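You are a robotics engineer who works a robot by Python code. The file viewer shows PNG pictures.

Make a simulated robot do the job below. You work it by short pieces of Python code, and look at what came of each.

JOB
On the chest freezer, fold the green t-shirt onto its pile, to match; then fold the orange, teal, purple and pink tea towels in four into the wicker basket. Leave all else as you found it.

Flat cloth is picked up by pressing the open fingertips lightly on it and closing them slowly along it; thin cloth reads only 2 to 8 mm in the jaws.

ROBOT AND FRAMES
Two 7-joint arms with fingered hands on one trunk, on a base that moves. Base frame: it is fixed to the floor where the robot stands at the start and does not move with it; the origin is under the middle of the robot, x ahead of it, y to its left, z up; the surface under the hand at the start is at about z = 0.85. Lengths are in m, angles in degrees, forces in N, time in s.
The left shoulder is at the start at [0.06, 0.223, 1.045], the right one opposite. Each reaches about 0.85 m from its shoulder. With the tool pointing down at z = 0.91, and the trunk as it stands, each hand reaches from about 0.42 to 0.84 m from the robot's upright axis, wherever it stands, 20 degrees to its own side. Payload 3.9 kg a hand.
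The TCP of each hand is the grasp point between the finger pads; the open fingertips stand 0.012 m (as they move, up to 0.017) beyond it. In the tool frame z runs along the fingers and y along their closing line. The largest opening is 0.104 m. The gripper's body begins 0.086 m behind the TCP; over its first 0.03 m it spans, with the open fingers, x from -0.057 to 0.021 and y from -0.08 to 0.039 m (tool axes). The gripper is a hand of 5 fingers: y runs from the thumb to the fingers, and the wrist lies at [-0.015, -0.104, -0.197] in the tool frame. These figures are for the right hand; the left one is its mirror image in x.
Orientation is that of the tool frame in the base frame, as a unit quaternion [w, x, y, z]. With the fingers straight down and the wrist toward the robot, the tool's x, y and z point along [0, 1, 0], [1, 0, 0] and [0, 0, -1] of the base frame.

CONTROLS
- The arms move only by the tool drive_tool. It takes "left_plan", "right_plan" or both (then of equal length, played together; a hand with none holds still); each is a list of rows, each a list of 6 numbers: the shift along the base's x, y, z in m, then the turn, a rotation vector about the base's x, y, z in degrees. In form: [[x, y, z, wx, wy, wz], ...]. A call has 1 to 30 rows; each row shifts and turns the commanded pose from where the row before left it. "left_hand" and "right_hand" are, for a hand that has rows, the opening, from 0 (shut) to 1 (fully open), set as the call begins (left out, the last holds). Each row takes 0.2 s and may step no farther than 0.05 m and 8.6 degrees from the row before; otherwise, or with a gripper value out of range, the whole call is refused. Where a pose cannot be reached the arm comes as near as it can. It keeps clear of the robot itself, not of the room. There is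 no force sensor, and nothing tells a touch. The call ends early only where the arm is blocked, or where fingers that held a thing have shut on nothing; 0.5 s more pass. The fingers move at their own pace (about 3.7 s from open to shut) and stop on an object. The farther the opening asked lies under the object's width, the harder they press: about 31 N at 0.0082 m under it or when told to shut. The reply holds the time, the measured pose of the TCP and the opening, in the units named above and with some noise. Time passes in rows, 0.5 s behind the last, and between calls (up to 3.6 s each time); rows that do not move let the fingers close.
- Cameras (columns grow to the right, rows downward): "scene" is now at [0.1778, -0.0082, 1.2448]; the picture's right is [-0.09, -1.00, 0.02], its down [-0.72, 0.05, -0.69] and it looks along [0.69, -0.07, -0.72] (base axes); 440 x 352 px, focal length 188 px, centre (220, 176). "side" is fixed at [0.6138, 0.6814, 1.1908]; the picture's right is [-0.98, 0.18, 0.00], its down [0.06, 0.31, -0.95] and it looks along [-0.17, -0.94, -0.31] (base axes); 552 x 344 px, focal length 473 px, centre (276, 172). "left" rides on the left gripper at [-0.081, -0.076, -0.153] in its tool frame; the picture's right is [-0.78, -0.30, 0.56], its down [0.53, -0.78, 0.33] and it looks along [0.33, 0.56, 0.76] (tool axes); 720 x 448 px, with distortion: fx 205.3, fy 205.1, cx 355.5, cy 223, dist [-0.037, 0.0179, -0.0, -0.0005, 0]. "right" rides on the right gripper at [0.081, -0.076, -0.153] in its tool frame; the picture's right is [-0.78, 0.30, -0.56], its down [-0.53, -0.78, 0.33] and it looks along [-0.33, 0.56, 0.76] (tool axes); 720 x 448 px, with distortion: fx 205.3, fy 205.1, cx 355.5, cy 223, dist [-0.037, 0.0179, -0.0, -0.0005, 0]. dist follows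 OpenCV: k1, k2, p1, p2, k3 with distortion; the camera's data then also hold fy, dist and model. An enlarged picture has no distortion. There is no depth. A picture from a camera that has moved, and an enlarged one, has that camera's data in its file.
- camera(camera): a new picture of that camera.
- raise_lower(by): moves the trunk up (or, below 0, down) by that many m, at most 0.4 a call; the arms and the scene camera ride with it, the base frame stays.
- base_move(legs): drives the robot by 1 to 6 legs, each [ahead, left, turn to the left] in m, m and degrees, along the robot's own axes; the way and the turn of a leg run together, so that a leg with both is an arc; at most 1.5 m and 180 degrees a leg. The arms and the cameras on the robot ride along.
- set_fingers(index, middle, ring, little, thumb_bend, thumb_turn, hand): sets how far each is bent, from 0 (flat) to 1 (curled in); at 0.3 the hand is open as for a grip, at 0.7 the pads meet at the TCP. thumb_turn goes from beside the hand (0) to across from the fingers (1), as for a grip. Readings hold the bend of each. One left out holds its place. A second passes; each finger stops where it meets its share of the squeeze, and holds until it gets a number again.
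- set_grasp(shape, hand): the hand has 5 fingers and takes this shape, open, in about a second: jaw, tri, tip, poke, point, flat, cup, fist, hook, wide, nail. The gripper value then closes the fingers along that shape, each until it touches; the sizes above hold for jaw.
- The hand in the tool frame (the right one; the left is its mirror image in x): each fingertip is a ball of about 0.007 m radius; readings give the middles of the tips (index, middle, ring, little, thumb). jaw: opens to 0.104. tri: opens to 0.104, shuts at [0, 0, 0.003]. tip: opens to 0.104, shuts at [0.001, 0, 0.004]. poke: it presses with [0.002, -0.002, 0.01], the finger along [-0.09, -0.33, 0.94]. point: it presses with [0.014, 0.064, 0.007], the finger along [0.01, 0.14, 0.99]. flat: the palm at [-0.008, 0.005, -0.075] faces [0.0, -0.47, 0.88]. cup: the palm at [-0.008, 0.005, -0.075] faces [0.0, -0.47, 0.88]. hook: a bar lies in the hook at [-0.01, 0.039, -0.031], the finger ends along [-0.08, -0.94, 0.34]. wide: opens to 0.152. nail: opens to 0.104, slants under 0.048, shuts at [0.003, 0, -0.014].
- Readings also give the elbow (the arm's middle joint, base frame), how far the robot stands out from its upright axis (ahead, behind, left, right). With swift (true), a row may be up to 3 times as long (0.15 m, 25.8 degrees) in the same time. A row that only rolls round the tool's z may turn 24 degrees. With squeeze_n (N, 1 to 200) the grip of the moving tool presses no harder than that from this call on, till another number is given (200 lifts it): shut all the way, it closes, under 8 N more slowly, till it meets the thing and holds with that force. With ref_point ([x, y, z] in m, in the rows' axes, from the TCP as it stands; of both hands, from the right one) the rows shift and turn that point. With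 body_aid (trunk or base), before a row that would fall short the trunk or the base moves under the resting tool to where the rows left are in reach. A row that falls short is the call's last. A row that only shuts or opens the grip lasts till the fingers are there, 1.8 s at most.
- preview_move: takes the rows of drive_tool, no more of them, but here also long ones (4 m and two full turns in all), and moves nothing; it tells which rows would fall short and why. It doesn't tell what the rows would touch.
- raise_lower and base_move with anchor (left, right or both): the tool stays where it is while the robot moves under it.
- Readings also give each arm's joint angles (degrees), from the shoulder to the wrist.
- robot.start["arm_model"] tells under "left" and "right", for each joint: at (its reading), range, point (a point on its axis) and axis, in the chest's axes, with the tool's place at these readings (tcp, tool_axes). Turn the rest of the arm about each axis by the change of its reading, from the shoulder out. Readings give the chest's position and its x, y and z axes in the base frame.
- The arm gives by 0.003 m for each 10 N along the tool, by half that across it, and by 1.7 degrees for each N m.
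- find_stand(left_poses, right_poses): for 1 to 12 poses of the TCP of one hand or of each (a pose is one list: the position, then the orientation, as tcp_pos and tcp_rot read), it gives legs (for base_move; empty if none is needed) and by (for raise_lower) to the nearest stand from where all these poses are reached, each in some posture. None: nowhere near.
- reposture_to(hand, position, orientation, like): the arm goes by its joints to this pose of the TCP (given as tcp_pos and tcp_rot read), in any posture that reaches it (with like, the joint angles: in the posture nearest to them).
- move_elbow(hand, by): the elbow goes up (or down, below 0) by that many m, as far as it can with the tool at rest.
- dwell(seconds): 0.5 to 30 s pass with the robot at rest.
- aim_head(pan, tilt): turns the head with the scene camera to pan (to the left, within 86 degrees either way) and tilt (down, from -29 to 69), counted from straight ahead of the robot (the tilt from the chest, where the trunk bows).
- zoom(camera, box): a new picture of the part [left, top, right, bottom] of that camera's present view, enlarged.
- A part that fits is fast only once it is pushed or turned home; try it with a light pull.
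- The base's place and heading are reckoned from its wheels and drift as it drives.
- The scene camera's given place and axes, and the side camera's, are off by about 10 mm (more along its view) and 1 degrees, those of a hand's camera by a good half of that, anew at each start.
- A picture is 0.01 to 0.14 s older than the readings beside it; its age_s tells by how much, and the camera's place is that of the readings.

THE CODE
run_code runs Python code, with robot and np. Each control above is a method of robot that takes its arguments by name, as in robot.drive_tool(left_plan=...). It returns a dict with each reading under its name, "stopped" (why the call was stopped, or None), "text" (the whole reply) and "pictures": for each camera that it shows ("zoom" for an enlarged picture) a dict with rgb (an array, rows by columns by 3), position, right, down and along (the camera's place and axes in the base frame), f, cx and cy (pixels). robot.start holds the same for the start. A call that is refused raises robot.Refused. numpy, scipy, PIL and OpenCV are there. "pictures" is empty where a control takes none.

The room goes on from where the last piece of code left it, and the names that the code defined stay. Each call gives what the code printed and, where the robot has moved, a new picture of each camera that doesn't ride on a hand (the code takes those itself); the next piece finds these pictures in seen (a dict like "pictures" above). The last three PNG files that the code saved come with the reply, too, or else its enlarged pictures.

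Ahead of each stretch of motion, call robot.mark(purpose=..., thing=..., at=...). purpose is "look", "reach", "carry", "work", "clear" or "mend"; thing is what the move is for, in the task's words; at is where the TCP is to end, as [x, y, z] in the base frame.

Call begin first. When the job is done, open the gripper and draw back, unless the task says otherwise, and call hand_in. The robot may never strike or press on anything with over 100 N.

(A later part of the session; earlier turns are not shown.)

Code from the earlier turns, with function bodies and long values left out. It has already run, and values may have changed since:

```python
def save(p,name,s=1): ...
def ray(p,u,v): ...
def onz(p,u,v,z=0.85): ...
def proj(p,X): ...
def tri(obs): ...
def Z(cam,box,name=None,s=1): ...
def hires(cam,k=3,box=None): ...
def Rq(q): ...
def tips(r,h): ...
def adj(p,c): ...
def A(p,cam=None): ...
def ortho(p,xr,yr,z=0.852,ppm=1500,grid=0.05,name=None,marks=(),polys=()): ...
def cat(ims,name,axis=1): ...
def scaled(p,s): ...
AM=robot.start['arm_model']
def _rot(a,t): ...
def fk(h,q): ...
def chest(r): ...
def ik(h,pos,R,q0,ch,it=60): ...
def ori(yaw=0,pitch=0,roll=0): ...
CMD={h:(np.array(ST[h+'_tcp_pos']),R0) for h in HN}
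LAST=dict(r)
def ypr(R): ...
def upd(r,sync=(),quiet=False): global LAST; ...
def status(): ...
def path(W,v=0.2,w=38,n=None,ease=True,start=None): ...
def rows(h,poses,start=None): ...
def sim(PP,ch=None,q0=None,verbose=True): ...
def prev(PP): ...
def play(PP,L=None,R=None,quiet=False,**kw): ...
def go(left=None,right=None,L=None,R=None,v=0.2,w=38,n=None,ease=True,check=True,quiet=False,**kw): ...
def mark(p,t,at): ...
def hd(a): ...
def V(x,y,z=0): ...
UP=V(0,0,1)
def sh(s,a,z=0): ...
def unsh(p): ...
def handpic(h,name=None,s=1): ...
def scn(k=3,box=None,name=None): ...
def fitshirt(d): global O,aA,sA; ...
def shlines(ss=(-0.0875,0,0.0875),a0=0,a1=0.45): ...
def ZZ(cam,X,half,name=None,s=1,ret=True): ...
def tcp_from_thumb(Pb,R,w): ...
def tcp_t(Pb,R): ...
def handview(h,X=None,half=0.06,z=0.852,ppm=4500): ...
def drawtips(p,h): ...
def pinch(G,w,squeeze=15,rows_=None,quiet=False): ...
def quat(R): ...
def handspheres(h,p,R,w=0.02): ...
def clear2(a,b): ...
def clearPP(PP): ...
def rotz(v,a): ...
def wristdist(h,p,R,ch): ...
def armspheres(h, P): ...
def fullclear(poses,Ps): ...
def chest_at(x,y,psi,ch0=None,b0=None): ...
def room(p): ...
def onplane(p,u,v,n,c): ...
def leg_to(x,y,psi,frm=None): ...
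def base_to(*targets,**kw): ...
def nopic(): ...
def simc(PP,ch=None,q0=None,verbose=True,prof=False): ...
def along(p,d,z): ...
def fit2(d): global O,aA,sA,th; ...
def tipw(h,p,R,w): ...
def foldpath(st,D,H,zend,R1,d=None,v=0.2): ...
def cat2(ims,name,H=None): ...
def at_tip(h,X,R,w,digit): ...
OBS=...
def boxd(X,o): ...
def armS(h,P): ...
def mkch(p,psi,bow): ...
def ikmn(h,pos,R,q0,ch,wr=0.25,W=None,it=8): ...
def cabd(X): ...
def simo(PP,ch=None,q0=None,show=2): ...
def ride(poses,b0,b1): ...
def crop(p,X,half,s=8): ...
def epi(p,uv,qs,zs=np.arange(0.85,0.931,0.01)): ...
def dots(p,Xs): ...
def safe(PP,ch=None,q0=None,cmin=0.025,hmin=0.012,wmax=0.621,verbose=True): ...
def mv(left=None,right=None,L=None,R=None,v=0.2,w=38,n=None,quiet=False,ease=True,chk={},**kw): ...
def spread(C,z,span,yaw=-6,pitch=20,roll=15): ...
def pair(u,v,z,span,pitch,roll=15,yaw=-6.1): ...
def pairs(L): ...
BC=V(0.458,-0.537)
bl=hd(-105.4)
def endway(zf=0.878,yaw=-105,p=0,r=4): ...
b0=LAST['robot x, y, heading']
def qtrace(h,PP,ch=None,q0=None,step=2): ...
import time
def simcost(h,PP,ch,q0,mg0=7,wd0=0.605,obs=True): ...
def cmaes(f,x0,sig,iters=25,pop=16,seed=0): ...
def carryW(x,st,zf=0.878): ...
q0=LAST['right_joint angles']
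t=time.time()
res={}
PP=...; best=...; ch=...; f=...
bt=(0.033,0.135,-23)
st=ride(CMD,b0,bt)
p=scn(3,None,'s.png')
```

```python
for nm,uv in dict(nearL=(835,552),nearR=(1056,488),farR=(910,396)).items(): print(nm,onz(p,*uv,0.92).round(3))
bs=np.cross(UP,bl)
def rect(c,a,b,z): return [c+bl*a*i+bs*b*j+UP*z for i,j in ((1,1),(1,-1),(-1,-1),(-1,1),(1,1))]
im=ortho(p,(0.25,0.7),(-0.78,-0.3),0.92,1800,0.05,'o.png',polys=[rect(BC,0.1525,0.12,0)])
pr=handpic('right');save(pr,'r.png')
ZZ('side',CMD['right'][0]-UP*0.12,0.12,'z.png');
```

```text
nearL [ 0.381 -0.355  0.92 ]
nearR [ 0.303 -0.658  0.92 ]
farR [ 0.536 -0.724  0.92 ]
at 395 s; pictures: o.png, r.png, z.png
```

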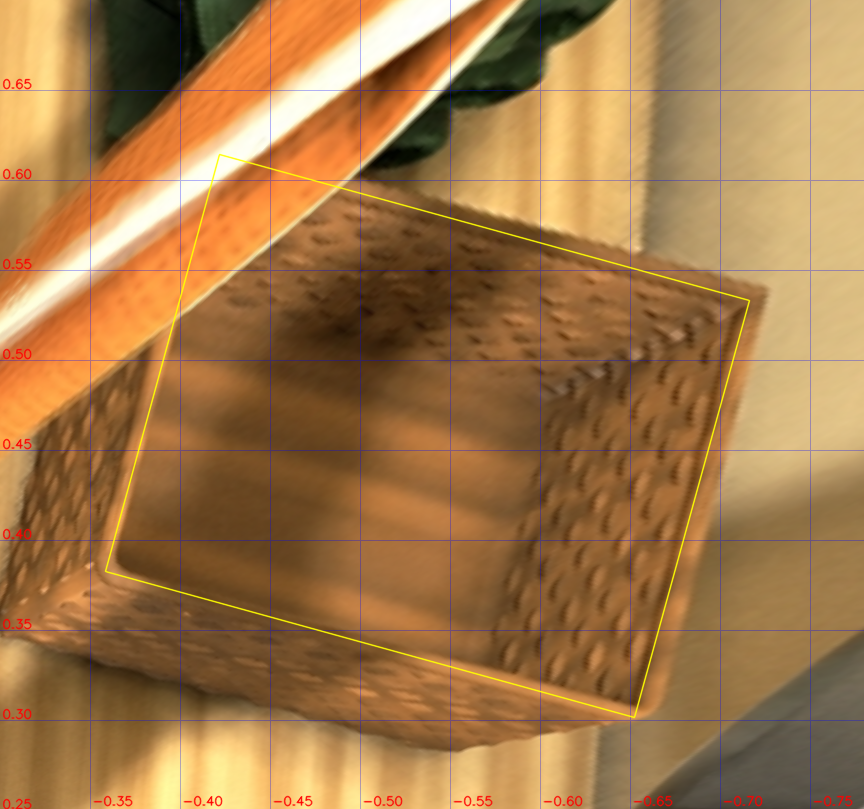

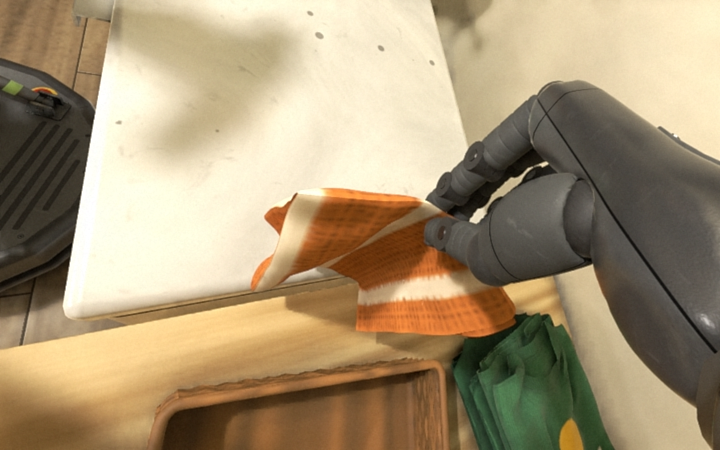

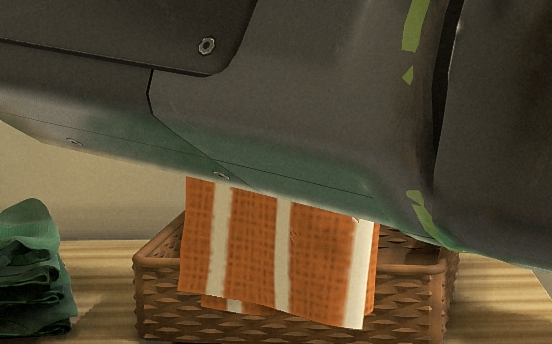

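```python
BC=V(0.459,-0.540)
ch=chest(LAST);q0=LAST['right_joint angles']
def f(x):
    PP=path({'right':carryW(x,CMD['right'])},n=24)['right'][::2]
    c,q=simcost('right',PP,ch,q0,mg0=5)
    P=np.array([p[0] for p in PP])
    return c+np.linalg.norm(np.diff(P,axis=0),axis=1).sum()+1e-3*(x[4:8]**2).sum()+100*x[8]**2
best=cmaes(f,[0.01,-0.02,0.01,-0.02,0,0,-3,6,0],[.02,.02,.02,.02,4,4,4,4,.005],iters=20);print(best[0],best[1].round(3))
W=carryW(best[1],CMD['right']);PP=path({'right':W});qtrace('right',PP);safe(PP)
```

```text
0.5315382472968162 [ 0.021  0.002  0.007 -0.046 -3.256  0.015 -2.513  5.703  0.012]
1 [ 0.518 -0.299  1.129] [42.  4.  1.] [113, 30, -59, 47, 102, -96, -38] e 0.0 0.0 elb [ 0.2  -0.34  1.15] wd 0.594
3 [ 0.522 -0.311  1.129] [27.  2.  1.] [113, 33, -62, 53, 97, -92, -23] e 0.0 0.0 elb [ 0.19 -0.34  1.15] wd 0.581
5 [ 0.524 -0.326  1.128] [12. -0.  1.] [115, 35, -66, 57, 90, -89, -9] e 0.0 0.0 elb [ 0.18 -0.35  1.15] wd 0.572
7 [ 0.524 -0.344  1.128] [-3. -2.  0.] [116, 35, -70, 59, 84, -89, 5] e 0.0 0.0 elb [ 0.17 -0.35  1.16] wd 0.567
9 [ 0.519 -0.376  1.127] [-18.  -2.   0.] [118, 36, -73, 59, 78, -90, 17] e 0.0 0.0 elb [ 0.17 -0.35  1.16] wd 0.568
11 [ 0.51  -0.411  1.127] [-33.  -3.   0.] [119, 37, -76, 57, 72, -92, 27] e 0.0 0.0 elb [ 0.16 -0.35  1.17] wd 0.573
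13 [ 0.503 -0.433  1.127] [-48.  -3.   0.] [121, 35, -79, 54, 67, -95, 38] e 0.0 0.0 elb [ 0.17 -0.35  1.18] wd 0.58
15 [ 0.502 -0.436  1.126] [-62.  -3.   1.] [121, 33, -81, 53, 63, -99, 53] e 0.0 0.0 elb [ 0.18 -0.34  1.18] wd 0.581
17 [ 0.501 -0.437  1.126] [-77.  -2.   3.] [122, 30, -83, 51, 60, -104, 66] e 0.0 0.0 elb [ 0.19 -0.33  1.19] wd 0.587
19 [ 0.5   -0.437  1.126] [-92.  -2.   4.] [122, 26, -84, 45, 57, -108, 78] e 0.0 0.0 elb [ 0.2  -0.31  1.19] wd 0.597
21 [ 0.498 -0.44   1.122] [-105.   -3.    6.] [122, 23, -85, 39, 55, -112, 87] e 0.0 0.0 elb [ 0.22 -0.3   1.19] wd 0.607
23 [ 0.48  -0.462  1.041] [-105.   -3.    6.] [114, 34, -84, 57, 56, -110, 96] e 0.0 0.0 elb [ 0.18 -0.35  1.14] wd 0.572
25 [ 0.468 -0.507  0.977] [-105.   -3.    6.] [108, 40, -85, 58, 55, -102, 96] e 0.0 0.0 elb [ 0.17 -0.37  1.11] wd 0.57
27 [ 0.454 -0.558  0.918] [-105.   -1.    5.] [102, 42, -87, 53, 53, -93, 93] e 0.0 0.0 elb [ 0.16 -0.37  1.08] wd 0.582
29 [ 0.443 -0.6    0.878] [-105.   -0.    4.] [98, 41, -88, 44, 52, -85, 88] e 0.0 0.0 elb [ 0.16 -0.37  1.07] wd 0.599
OK rows 30 hands 0.440 | r clear 0.096 basket wd 0.607 margin (2, 6) err 0.000 elb [ 0.16 -0.37  1.07] q [98, 41, -88, 44, 52, -85, 88]
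at 395 s; pictures: none, as the robot has not moved
```

```python
mark('carry','orange tea towel',W[-1][0])
mv(right=W[:2]+[(W[2][0]-UP*0.015,W[2][1])],w=34)
p=scn(4,[180,60,400,236],'s.png');save(handpic('right'),'r.png')
```

```text
OK rows 25 hands 0.440 | r clear 0.167 cab wd 0.602 margin (2, 6) err 0.000 elb [ 0.22 -0.3   1.18] q [120, 24, -85, 42, 55, -112, 89]
INFO: ["right joints allow a turn about the tool's z of: [10.0, -140.0]"]
L [0.8173 0.2431 0.9997] err mm [-0.1  0.3  0.2] ypr [-10.   12.1   0. ] w 0.0423 tipz [0.9947 0.9948 0.9832] q [123, 53, -109, 76, 72, -55, 43]
R [ 0.4986 -0.4382  1.1101] err mm [-0.3  0.6  0.1] ypr [-105.3   -2.3    5.2] w 0.0 tipz [1.0993 1.0963 1.1003] q [121, 24, -84, 42, 55, -113, 88]
t 400.6 base [0.0342, 0.1354, -22.5] chest [0.0497, 0.1319, 1.0698] bow 8.7
elbows [0.446, 0.479, 1.146] [0.216, -0.304, 1.183] bend [0.54, 0.54, 0.54, 0.54, 0.53] [0.7, 0.7, 0.72, 0.72, 0.67]
at 401 s; pictures: scene, side, s.png, r.png
```

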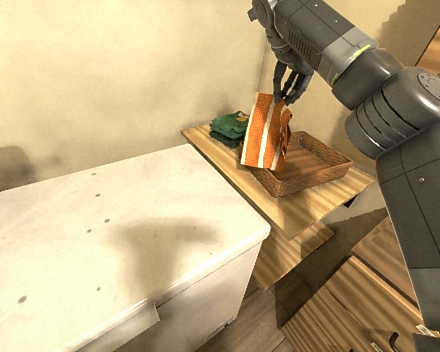

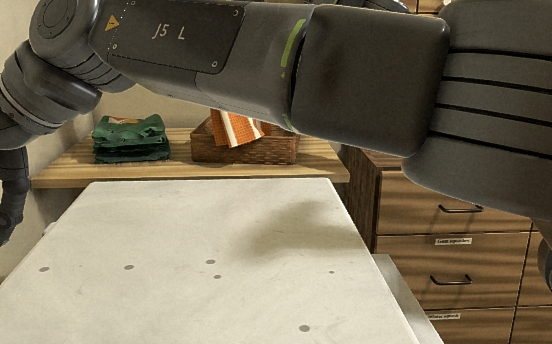

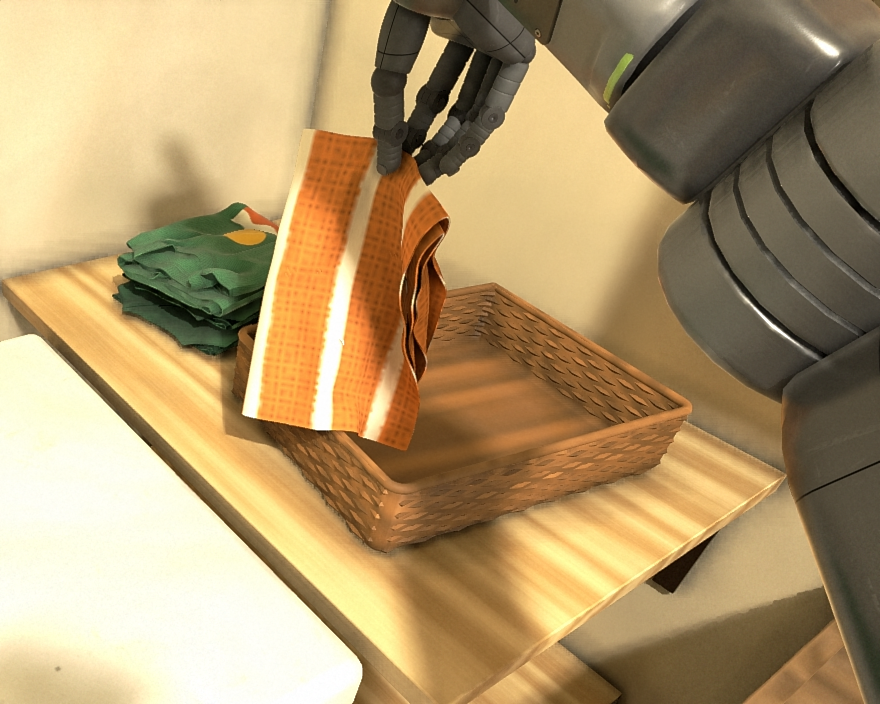

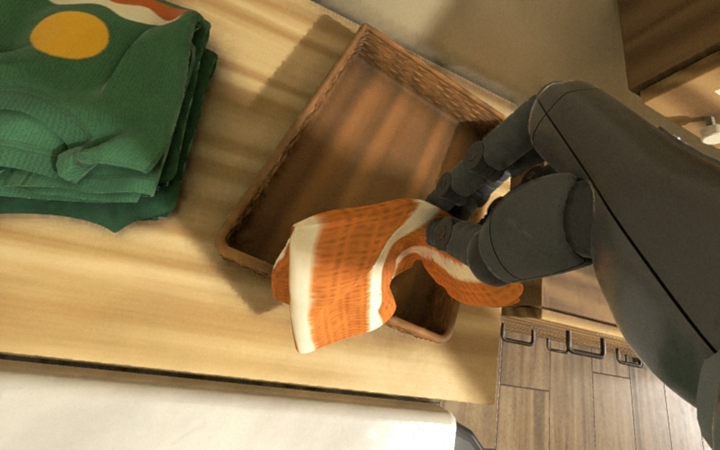

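```python
pa=ZZ('scene',V(0.5,-0.42,0.98),0.16,s=2);pb=handpic('right');pc=ZZ('side',V(0.5,-0.42,0.95),0.12,s=1.5)
save(pa,'a.png');save(pb,'b.png');save(pc,'c.png')
```

```text
at 401 s; pictures: a.png, b.png, c.png
```

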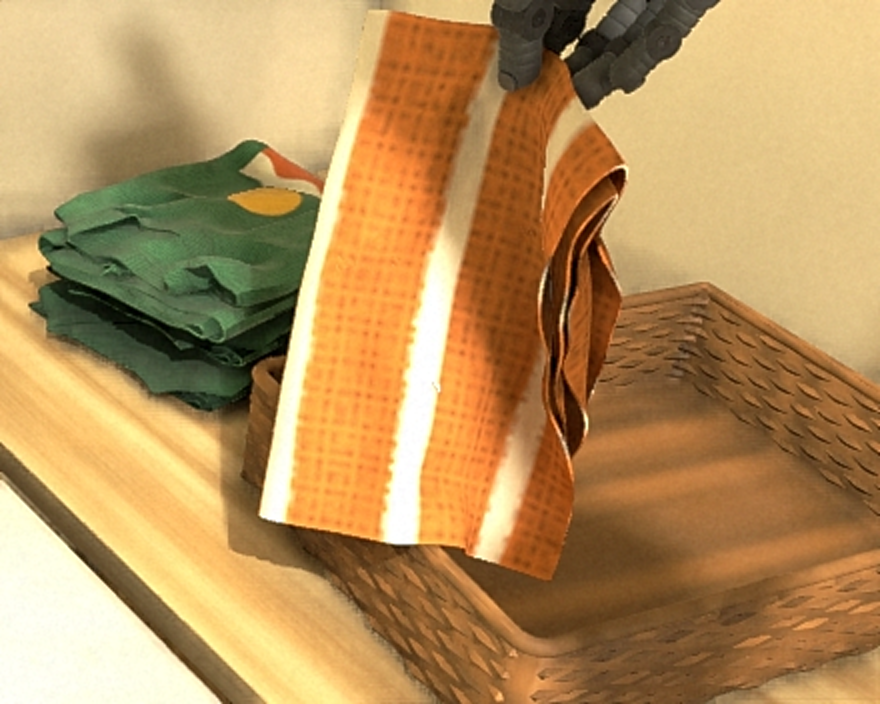

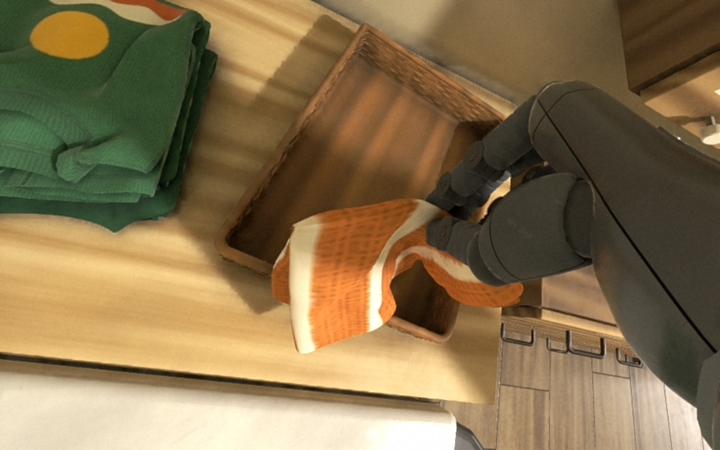

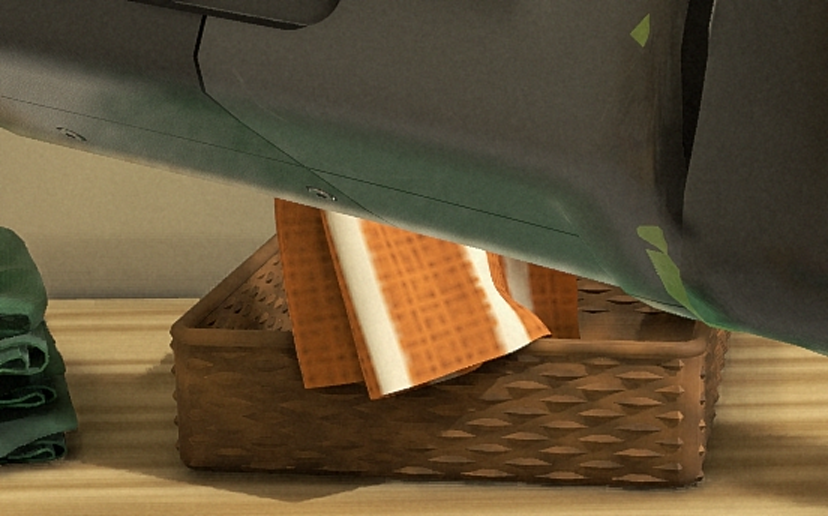

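```python
def bk(X): d=np.array(X)-BC;return np.round([d@bl,d@bs,X[2]],3)
print('tcp',bk(CMD['right'][0]),'bs',bs.round(2))
for nm,obs in dict(A=[(pa,260,517),(pb,298,352)],Aside=[(pa,260,517),(pc,370,398)],topfar=[(pa,368,11),(pb,295,224)],topnear=[(pa,627,168),(pb,523,288)],stripe=[(pa,400,543),(pb,378,327)]).items():
    X,e=tri(obs);print(nm,bk(X),e)
for z in (0.90,0.92,0.94): print(z,bk(onz(pa,552,578,z)),bk(onz(pc,303,387,z)))
```

```text
tcp [-0.108  0.012  1.11 ] bs [ 0.96 -0.27  0.  ]
A [-0.207  0.014  0.905] [[-0.5, -0.0], [0.2, -0.2]]
Aside [-0.206  0.016  0.905] [[-0.2, -2.6], [1.7, 2.3]]
topfar [-0.149  0.078  1.111] [[1.3, -0.1], [-1.1, 0.7]]
topnear [-0.122 -0.064  1.094] [[2.2, -1.0], [-1.0, 0.7]]
stripe [-0.167 -0.043  0.92 ] [[3.7, -0.2], [-1.4, 1.1]]
0.9 [-0.098 -0.067  0.9  ] [-0.17   0.054  0.9  ]
0.92 [-0.118 -0.086  0.92 ] [-0.242  0.039  0.92 ]
0.94 [-0.139 -0.105  0.94 ] [-0.315  0.023  0.94 ]
at 401 s; pictures: none, as the robot has not moved
```

```python
def B(s,t,z): return BC+bl*s+bs*t+UP*z
for s,z,pt,rl in [(-0.085,1.145,-4,10),(-0.085,1.145,-6,14),(-0.085,1.145,0,14),(-0.075,1.135,-2,12),(-0.07,1.13,-2,9),(-0.07,1.13,2,9)]:
    print(s,z,pt,rl,end=' ');safe(path({'right':[(B(s,0.005,z),ori(-104,pt,rl))]}))
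```

```text
-0.085 1.145 -4 10 OK rows 3 hands 0.447 | r clear 0.211 cab wd 0.604 margin (3, 6) err 0.000 elb [ 0.2  -0.31  1.2 ] q [124, 27, -83, 41, 55, -110, 86]
-0.085 1.145 -6 14 OK rows 3 hands 0.449 | r clear 0.195 cab wd 0.600 margin (3, 6) err 0.000 elb [ 0.19 -0.33  1.19] q [123, 30, -81, 47, 56, -110, 90]
-0.085 1.145 0 14 OK rows 3 hands 0.449 | r clear 0.192 cab wd 0.598 margin (3, 6) err 0.000 elb [ 0.19 -0.33  1.19] q [123, 31, -83, 52, 53, -110, 92]
-0.075 1.135 -2 12 OK rows 3 hands 0.449 | r clear 0.194 cab wd 0.600 margin (3, 6) err 0.000 elb [ 0.19 -0.33  1.19] q [123, 30, -83, 48, 54, -109, 89]
-0.07 1.13 -2 9 OK rows 3 hands 0.448 | r clear 0.202 cab wd 0.602 margin (3, 6) err 0.000 elb [ 0.2  -0.32  1.19] q [123, 28, -84, 43, 54, -109, 85]
-0.07 1.13 2 9 OK rows 3 hands 0.448 | r clear 0.2 cab wd 0.600 margin (3, 6) err 0.000 elb [ 0.19 -0.32  1.19] q [122, 29, -86, 47, 52, -110, 87]
at 401 s; pictures: none, as the robot has not moved
```

```python
mark('carry','orange tea towel',B(-0.07,0.003,1.135))
mv(right=[(B(-0.072,0.003,1.14),ori(-106,-4,8))],v=0.08)
pa=ZZ('scene',V(0.5,-0.45,1.0),0.17,s=2);pb=handpic('right');pc=ZZ('side',V(0.5,-0.42,0.95),0.12,s=1.5)
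save(pa,'a.png');save(pb,'b.png');save(pc,'c.png')
```

```text
OK rows 4 hands 0.446 | r clear 0.218 cab wd 0.612 margin (2, 6) err 0.000 elb [ 0.21 -0.31  1.2 ] q [124, 25, -84, 36, 54, -110, 83]
INFO: ["right joints allow a turn about the tool's z of: [10.0, -130.0]"]
L [0.8172 0.243  0.9998] err mm [-0.2  0.2  0.3] ypr [-10.   12.1   0. ] w 0.0423 tipz [0.9948 0.9949 0.9833] q [123, 53, -109, 76, 72, -55, 43]
R [ 0.4806 -0.4712  1.1404] err mm [-0.4  0.2  0.4] ypr [-105.9   -3.8    8. ] w 0.0 tipz [1.1299 1.1269 1.1309] q [124, 26, -83, 37, 54, -111, 84]
t 402.2 base [0.0342, 0.1354, -22.5] chest [0.0495, 0.1317, 1.0698] bow 8.7
elbows [0.446, 0.479, 1.146] [0.203, -0.308, 1.196] bend [0.54, 0.54, 0.54, 0.54, 0.53] [0.7, 0.7, 0.72, 0.72, 0.67]
at 403 s; pictures: scene, side, a.png, b.png, c.png
```

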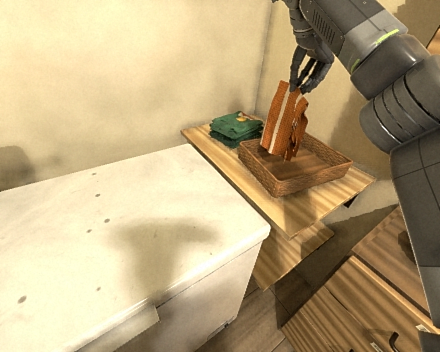

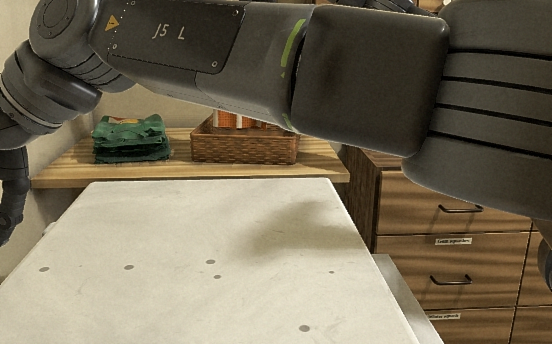

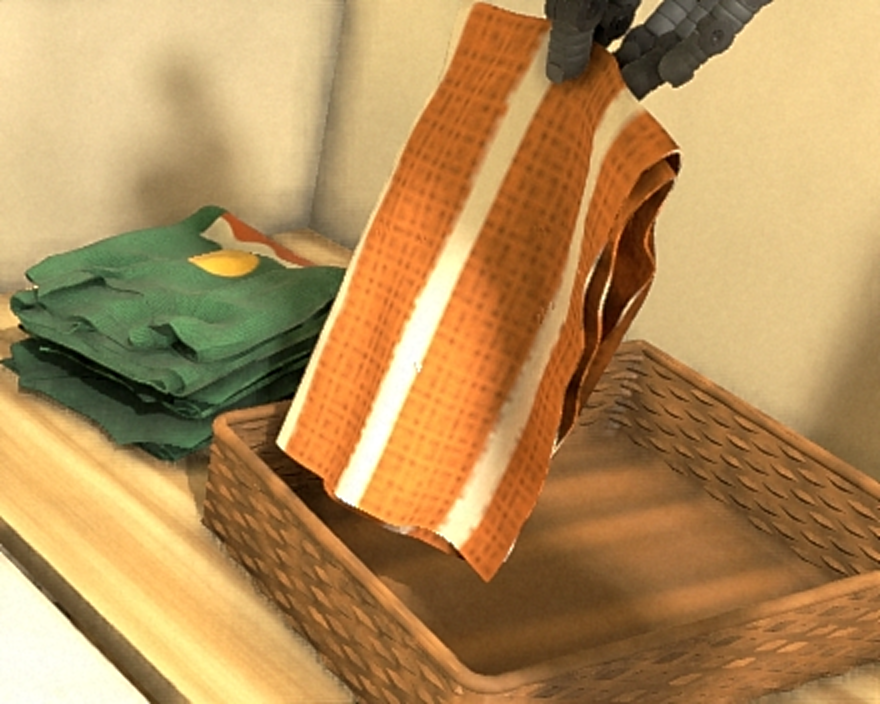

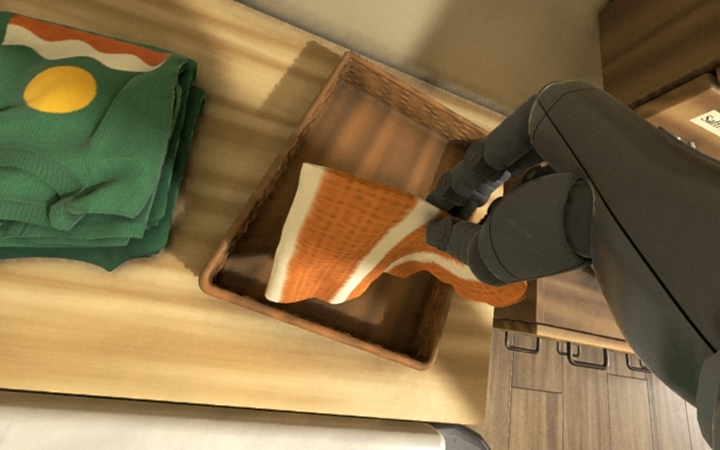

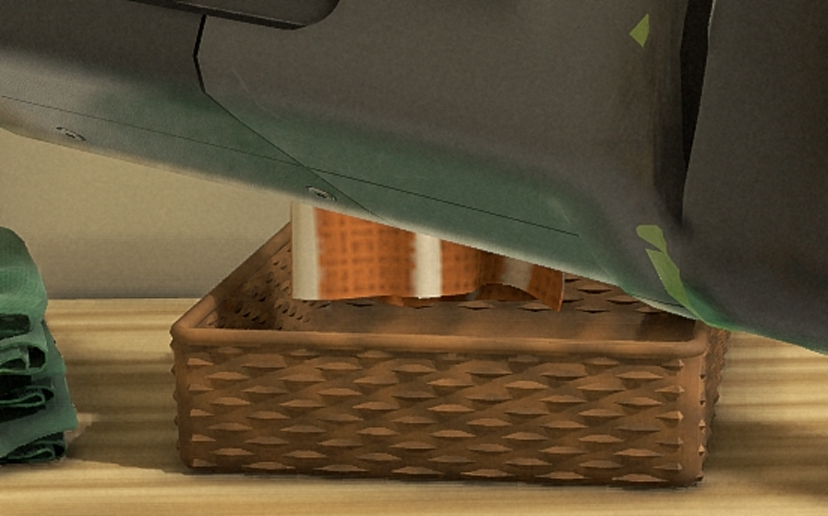

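```python
print('tcp',bk(CMD['right'][0]))
for nm,obs in dict(A=[(pa,277,445),(pb,266,299)],Aside=[(pa,277,445),(pc,294,298)],Bside=[(pa,488,581),(pc,561,309)],topfar=[(pa,470,2),(pb,302,164)],topnear=[(pa,680,152),(pb,526,288)],stripe=[(pa,345,500),(pb,337,303)]).items():
    X,e=tri(obs);print(nm,bk(X),e)
pa=ZZ('scene',V(0.5,-0.45,1.0),0.17,s=2);save(pa,'a.png')
```

```text
tcp [-0.072  0.003  1.14 ]
A [-0.148  0.065  0.932] [[2.9, 0.5], [-1.7, 1.0]]
Aside [-0.153  0.06   0.937] [[-0.1, -1.6], [1.0, 1.6]]
Bside [-0.103 -0.059  0.922] [[-0.4, -5.3], [3.2, 4.3]]
topfar [-0.08  0.08  1.14] [[-7.4, 0.9], [6.2, -2.9]]
topnear [-0.086 -0.072  1.124] [[1.0, -0.5], [-0.5, 0.3]]
stripe [-0.135  0.006  0.931] [[16.3, 0.7], [-7.3, 5.2]]
at 407 s; pictures: a.png
```

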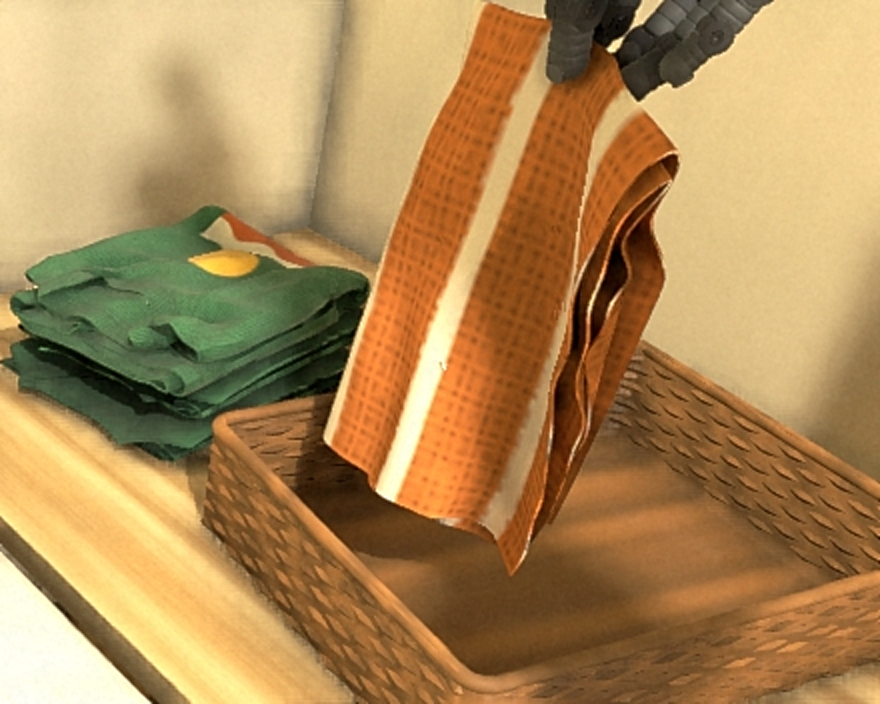

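```python
mark('carry','orange tea towel',B(0.075,0,0.88))
W=[(B(-0.075,0.002,1.085),ori(-106,-4,6)),(B(-0.05,0.002,1.045),ori(-106,-4,5)),(B(0.015,0.001,0.98),ori(-106,-4,4)),(B(0.06,0,0.925),ori(-106,-3,4))]
mv(right=W,v=0.12)
pa=ZZ('scene',V(0.46,-0.54,0.92),0.17,s=2);pb=handpic('right')
save(pa,'a.png');save(pb,'b.png')
```

```text
OK rows 13 hands 0.450 | r clear 0.114 cab wd 0.607 margin (3, 6) err 0.000 elb [ 0.17 -0.37  1.09] q [103, 39, -85, 39, 53, -90, 83]
INFO: ["right joints allow a turn about the tool's z of: [10.0, -110.0]"]
L [0.8171 0.2425 0.9999] err mm [-0.3 -0.3  0.4] ypr [-10.   12.1   0.1] w 0.0423 tipz [0.9949 0.9949 0.9834] q [122, 53, -109, 76, 72, -54, 43]
R [ 0.442  -0.5981  0.9252] err mm [-1.1 -0.3  0.2] ypr [-106.1   -2.8    3.5] w 0.0 tipz [0.9142 0.9115 0.9155] q [103, 39, -86, 40, 53, -90, 83]
t 410.2 base [0.0342, 0.1354, -22.5] chest [0.0483, 0.1317, 1.0728] bow 8.5
elbows [0.445, 0.479, 1.149] [0.168, -0.367, 1.091] bend [0.54, 0.54, 0.54, 0.54, 0.53] [0.7, 0.7, 0.72, 0.72, 0.67]
at 410 s; pictures: scene, side, a.png, b.png
```

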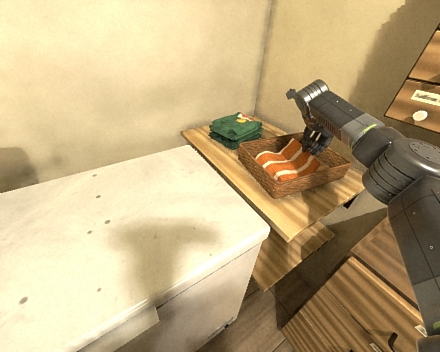

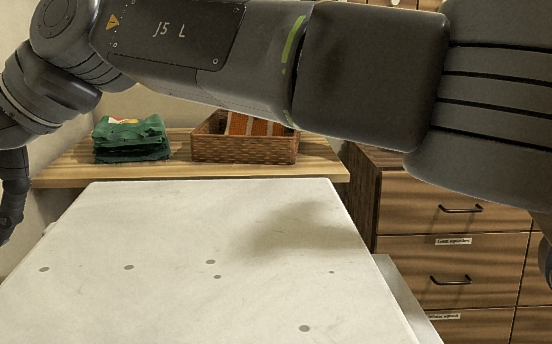

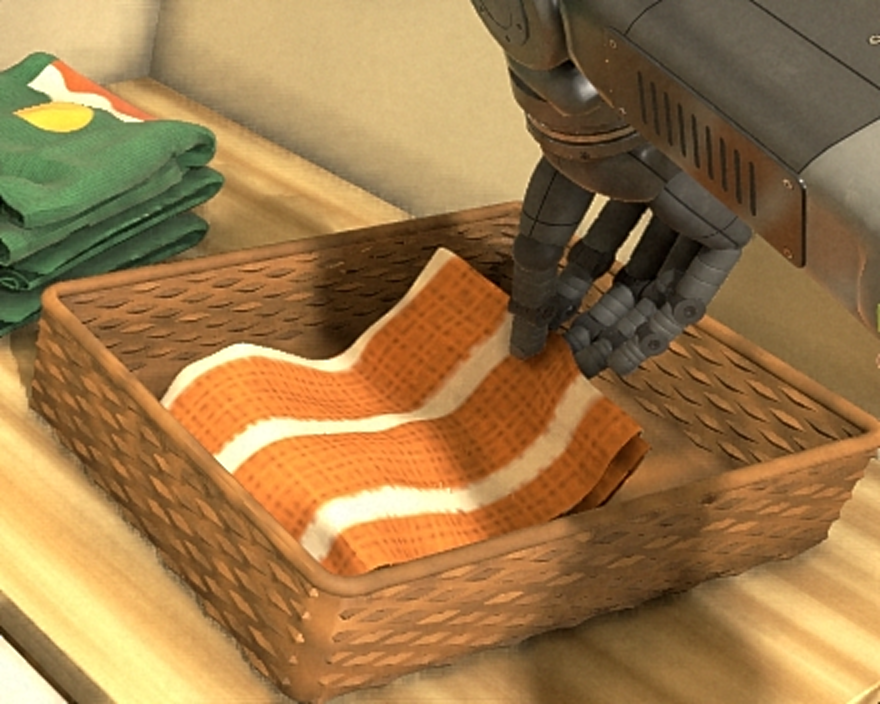

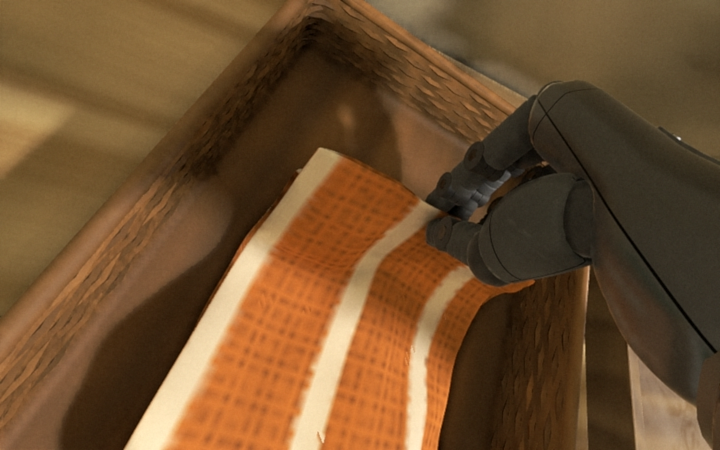

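```python
def onplane(p,u,v,P0,n):
    d=ray(p,u,v);o=np.array(p['position']);return o+d*((P0-o)@n)/(d@n)
X,e=tri([(pa,443,248),(pb,320,149)]);print('corner',bk(X),e)
X,e=tri([(pa,340,358),(pb,243,245)]);print('valley',bk(X),e)
for uv in [(443,248),(400,305),(340,358),(290,352),(240,343),(195,365),(163,402)]:
    print(uv,bk(onplane(pa,*uv,B(0,0.078,0),bs)))
print('mid stripe')
for uv in [(505,335),(460,385),(410,422),(340,425),(270,432),(225,462)]:
    print(uv,bk(onplane(pa,*uv,B(0,0.012,0),bs)))
for nm,uv in dict(farL=(305,8),).items(): print(bk(onz(pb,*uv,0.92)))
pc=ZZ('side',V(0.47,-0.48,0.92),0.10,s=1.8);save(pc,'c.png')
save(ortho(pb,(0.3,0.62),(-0.74,-0.4),0.858,2200,0.05,polys=[rect(BC,0.14,0.11,0),rect(BC,0.1,0.08,0)]),'o.png')
```

```text
corner [0.055 0.074 0.933] [[0.1, -0.0], [-0.1, 0.1]]
valley [0.011 0.081 0.869] [[-2.5, -0.5], [2.7, -1.0]]
(443, 248) [0.06  0.078 0.93 ]
(400, 305) [0.042 0.078 0.898]
(340, 358) [0.01  0.078 0.871]
(290, 352) [-0.026  0.078  0.882]
(240, 343) [-0.06   0.078  0.894]
(195, 365) [-0.086  0.078  0.886]
(163, 402) [-0.102  0.078  0.866]
mid stripe
(505, 335) [0.049 0.012 0.916]
(460, 385) [0.03  0.012 0.89 ]
(410, 422) [0.004 0.012 0.873]
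(340, 425) [-0.042  0.012  0.882]
(270, 432) [-0.085  0.012  0.888]
(225, 462) [-0.108  0.012  0.875]
[0.132 0.121 0.92 ]
Traceback (most recent call last):
  File "code190", line 12, in <module>
    save(ortho(pb,(0.3,0.62),(-0.74,-0.4),0.858,2200,0.05,polys=[rect(BC,0.14,0.11,0),rect(BC,0.1,0.08,0)]),'o.png')
    ~~~~^^^^^^^^^^^^^^^^^^^^^^^^^^^^^^^^^^^^^^^^^^^^^^^^^^^^^^^^^^^^^^^^^^^^^^^^^^^^^^^^^^^^^^^^^^^^^^^^^^^^^^^^^^^^
  File "code1", line 8, in save
    im=Image.fromarray(np.asarray(p['rgb']).astype(np.uint8))
                                  ~^^^^^^^
IndexError: only integers, slices (`:`), ellipsis (`...`), numpy.newaxis (`None`) and integer or boolean arrays are valid indices
at 410 s; pictures: c.png
```

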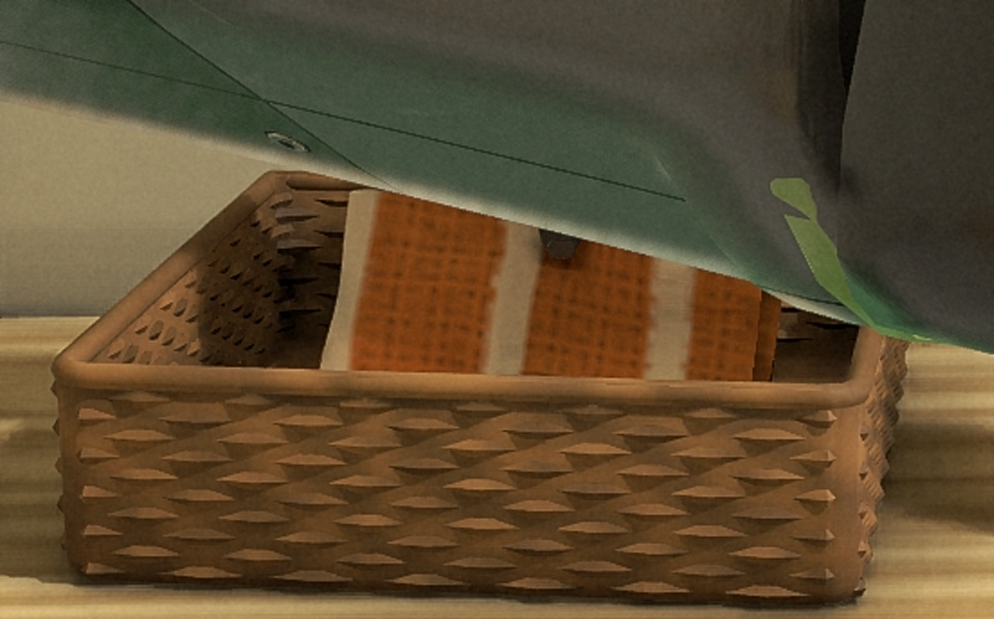

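```python
W=[(B(0.084,0,0.908),ori(-106,5,4)),(B(0.094,0,0.886),ori(-106,11,4))]
c,r_=handspheres('right',*W[-1]);S=np.array([bk(x) for x in c]);m=S[:,2]-r_<0.925;print(np.c_[S,r_][m])
mv(right=W,v=0.08)
pa=ZZ('scene',V(0.46,-0.54,0.92),0.17,s=2);pb=handpic('right')
save(pa,'a.png');save(pb,'b.png')
```

```text
[[ 0.112   0.008   0.887   0.008 ]
 [ 0.118   0.006   0.91    0.0085]
 [ 0.125   0.005   0.933   0.009 ]
 [ 0.125   0.005   0.933   0.009 ]
 [ 0.112  -0.011   0.886   0.008 ]
 [ 0.119  -0.013   0.909   0.0085]
 [ 0.125  -0.014   0.932   0.009 ]
 [ 0.125  -0.014   0.932   0.009 ]
 [ 0.112  -0.029   0.884   0.008 ]
 [ 0.119  -0.03    0.908   0.0085]
 [ 0.125  -0.032   0.931   0.009 ]
 [ 0.125  -0.032   0.931   0.009 ]
 [ 0.112  -0.045   0.883   0.008 ]
 [ 0.119  -0.046   0.906   0.0085]
 [ 0.125  -0.048   0.93    0.009 ]
 [ 0.125  -0.048   0.93    0.009 ]
 [ 0.077   0.      0.88    0.009 ]
 [ 0.066  -0.001   0.897   0.01  ]
 [ 0.055  -0.002   0.914   0.011 ]
 [ 0.055  -0.002   0.914   0.012 ]]
OK rows 5 hands 0.468 | r clear 0.081 basket wd 0.607 margin (25, 4) err 0.000 elb [ 0.17 -0.37  1.07] q [98, 40, -92, 44, 44, -84, 92]
INFO: ["right joints allow a turn about the tool's z of: [20.0, -110.0]"]
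L [0.8171 0.2425 0.9999] err mm [-0.3 -0.3  0.4] ypr [-10.   12.1   0.1] w 0.0423 tipz [0.9949 0.9949 0.9834] q [122, 53, -109, 76, 72, -54, 43]
R [ 0.4333 -0.6301  0.8852] err mm [-0.7  0.5 -0.8] ypr [-105.9   11.1    3.6] w 0.0 tipz [0.8747 0.8725 0.8728] q [98, 41, -91, 45, 43, -84, 92]
t 411.6 base [0.0342, 0.1354, -22.5] chest [0.0484, 0.1316, 1.0728] bow 8.5
elbows [0.445, 0.479, 1.149] [0.162, -0.372, 1.066] bend [0.54, 0.54, 0.54, 0.54, 0.53] [0.7, 0.7, 0.72, 0.72, 0.67]
at 412 s; pictures: scene, side, a.png, b.png
```

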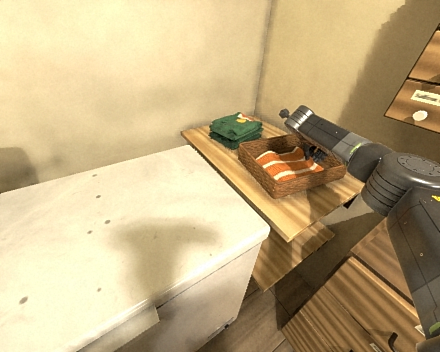

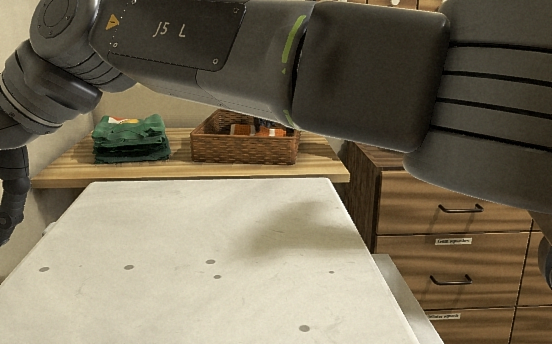

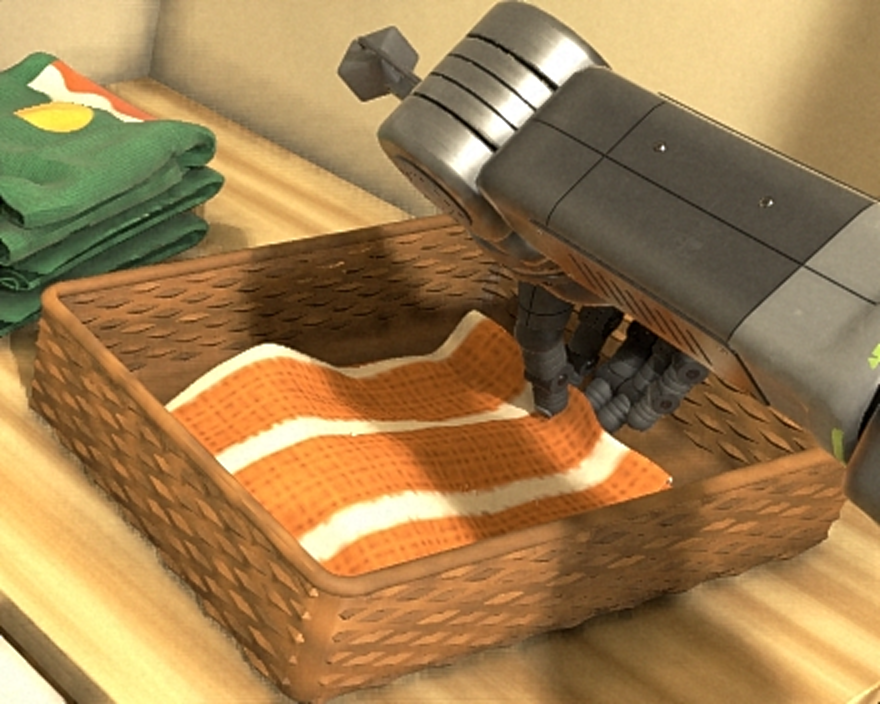

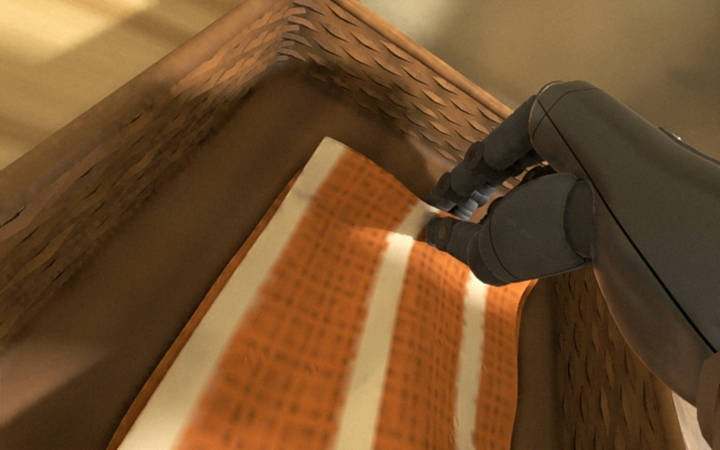

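```python
pa=ZZ('scene',B(-0.04,0.04,0.88),0.08,s=2);save(pa,'a.png')
pz=A(Z('right',[0,224,360,448]),'right');save(pz,'b.png')
for uv in [(268,343),(350,368),(170,408)]: pass
print([bk(onz(pb,*uv,0.87)) for uv in [(110,447),(200,305),(515,447)]])
save(handpic('left'),'l.png')
```

```text
[array([-0.023,  0.081,  0.87 ]), array([0.016, 0.081, 0.87 ]), array([ 0.005, -0.072,  0.87 ])]
at 412 s; pictures: a.png, b.png, l.png
```

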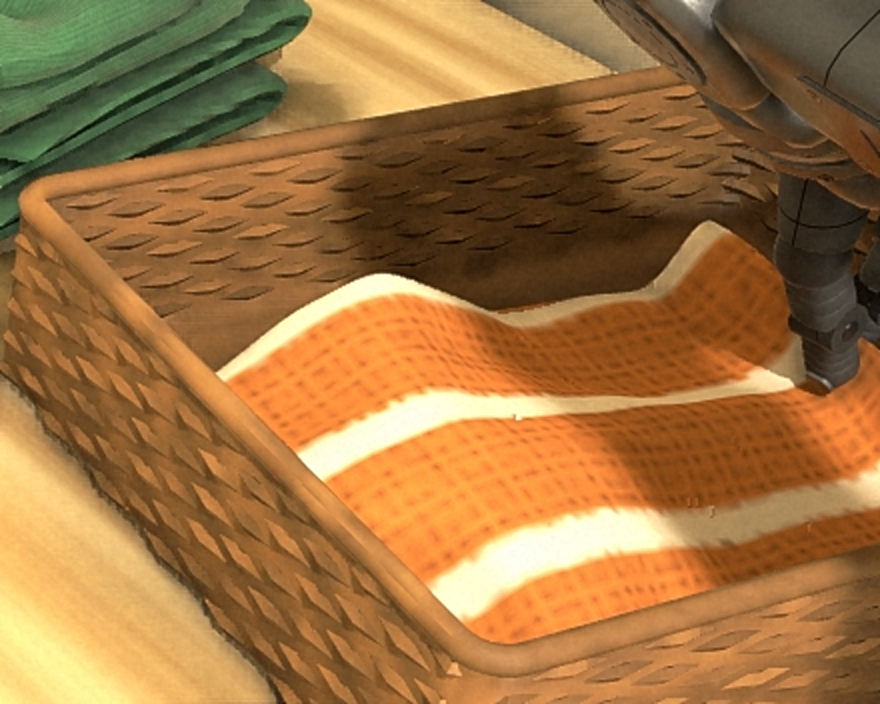

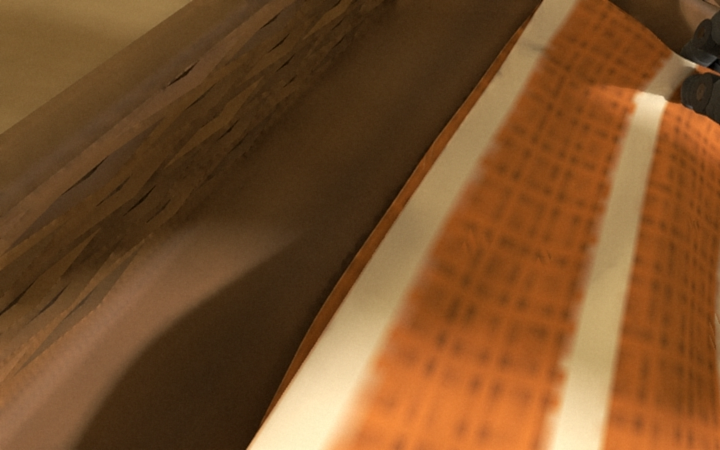

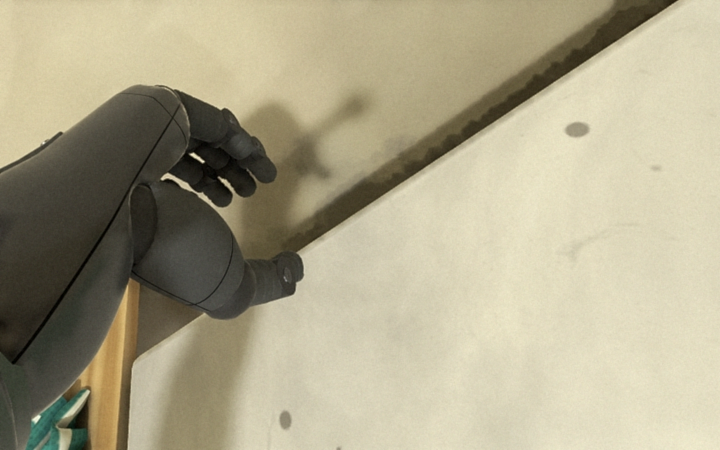

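```python
mark('mend','orange tea towel',B(-0.105,0,1.085))
W=[(B(0.082,0,0.945),ori(-106,3,4)),(B(0.035,0,1.02),ori(-106,-3,4)),(B(-0.04,0,1.075),ori(-105,-4,6)),(B(-0.105,0,1.085),ori(-104,-4,7))]
mv(right=W,v=0.12)
pa=ZZ('scene',V(0.48,-0.47,0.97),0.17,s=2);pb=handpic('right')
save(pa,'a.png');save(pb,'b.png')
```

```text
OK rows 14 hands 0.456 | r clear 0.097 basket wd 0.612 margin (1, 6) err 0.000 elb [ 0.19 -0.33  1.16] q [117, 31, -81, 54, 56, -113, 94]
INFO: ["right joints allow a turn about the tool's z of: [20.0, -150.0]"]
L [0.8173 0.243  0.9997] err mm [-0.1  0.2  0.2] ypr [-10.   12.1   0. ] w 0.0423 tipz [0.9947 0.9948 0.9832] q [122, 53, -109, 76, 72, -54, 43]
R [ 0.4867 -0.4386  1.0849] err mm [-0.2  0.2 -0.1] ypr [-104.    -4.     6.6] w 0.0 tipz [1.0742 1.0706 1.0754] q [117, 31, -82, 54, 56, -114, 94]
t 415.5 base [0.0342, 0.1354, -22.5] chest [0.0487, 0.1321, 1.0723] bow 8.5
elbows [0.445, 0.479, 1.148] [0.192, -0.334, 1.164] bend [0.54, 0.54, 0.54, 0.54, 0.53] [0.7, 0.7, 0.72, 0.72, 0.67]
at 416 s; pictures: scene, side, a.png, b.png
```

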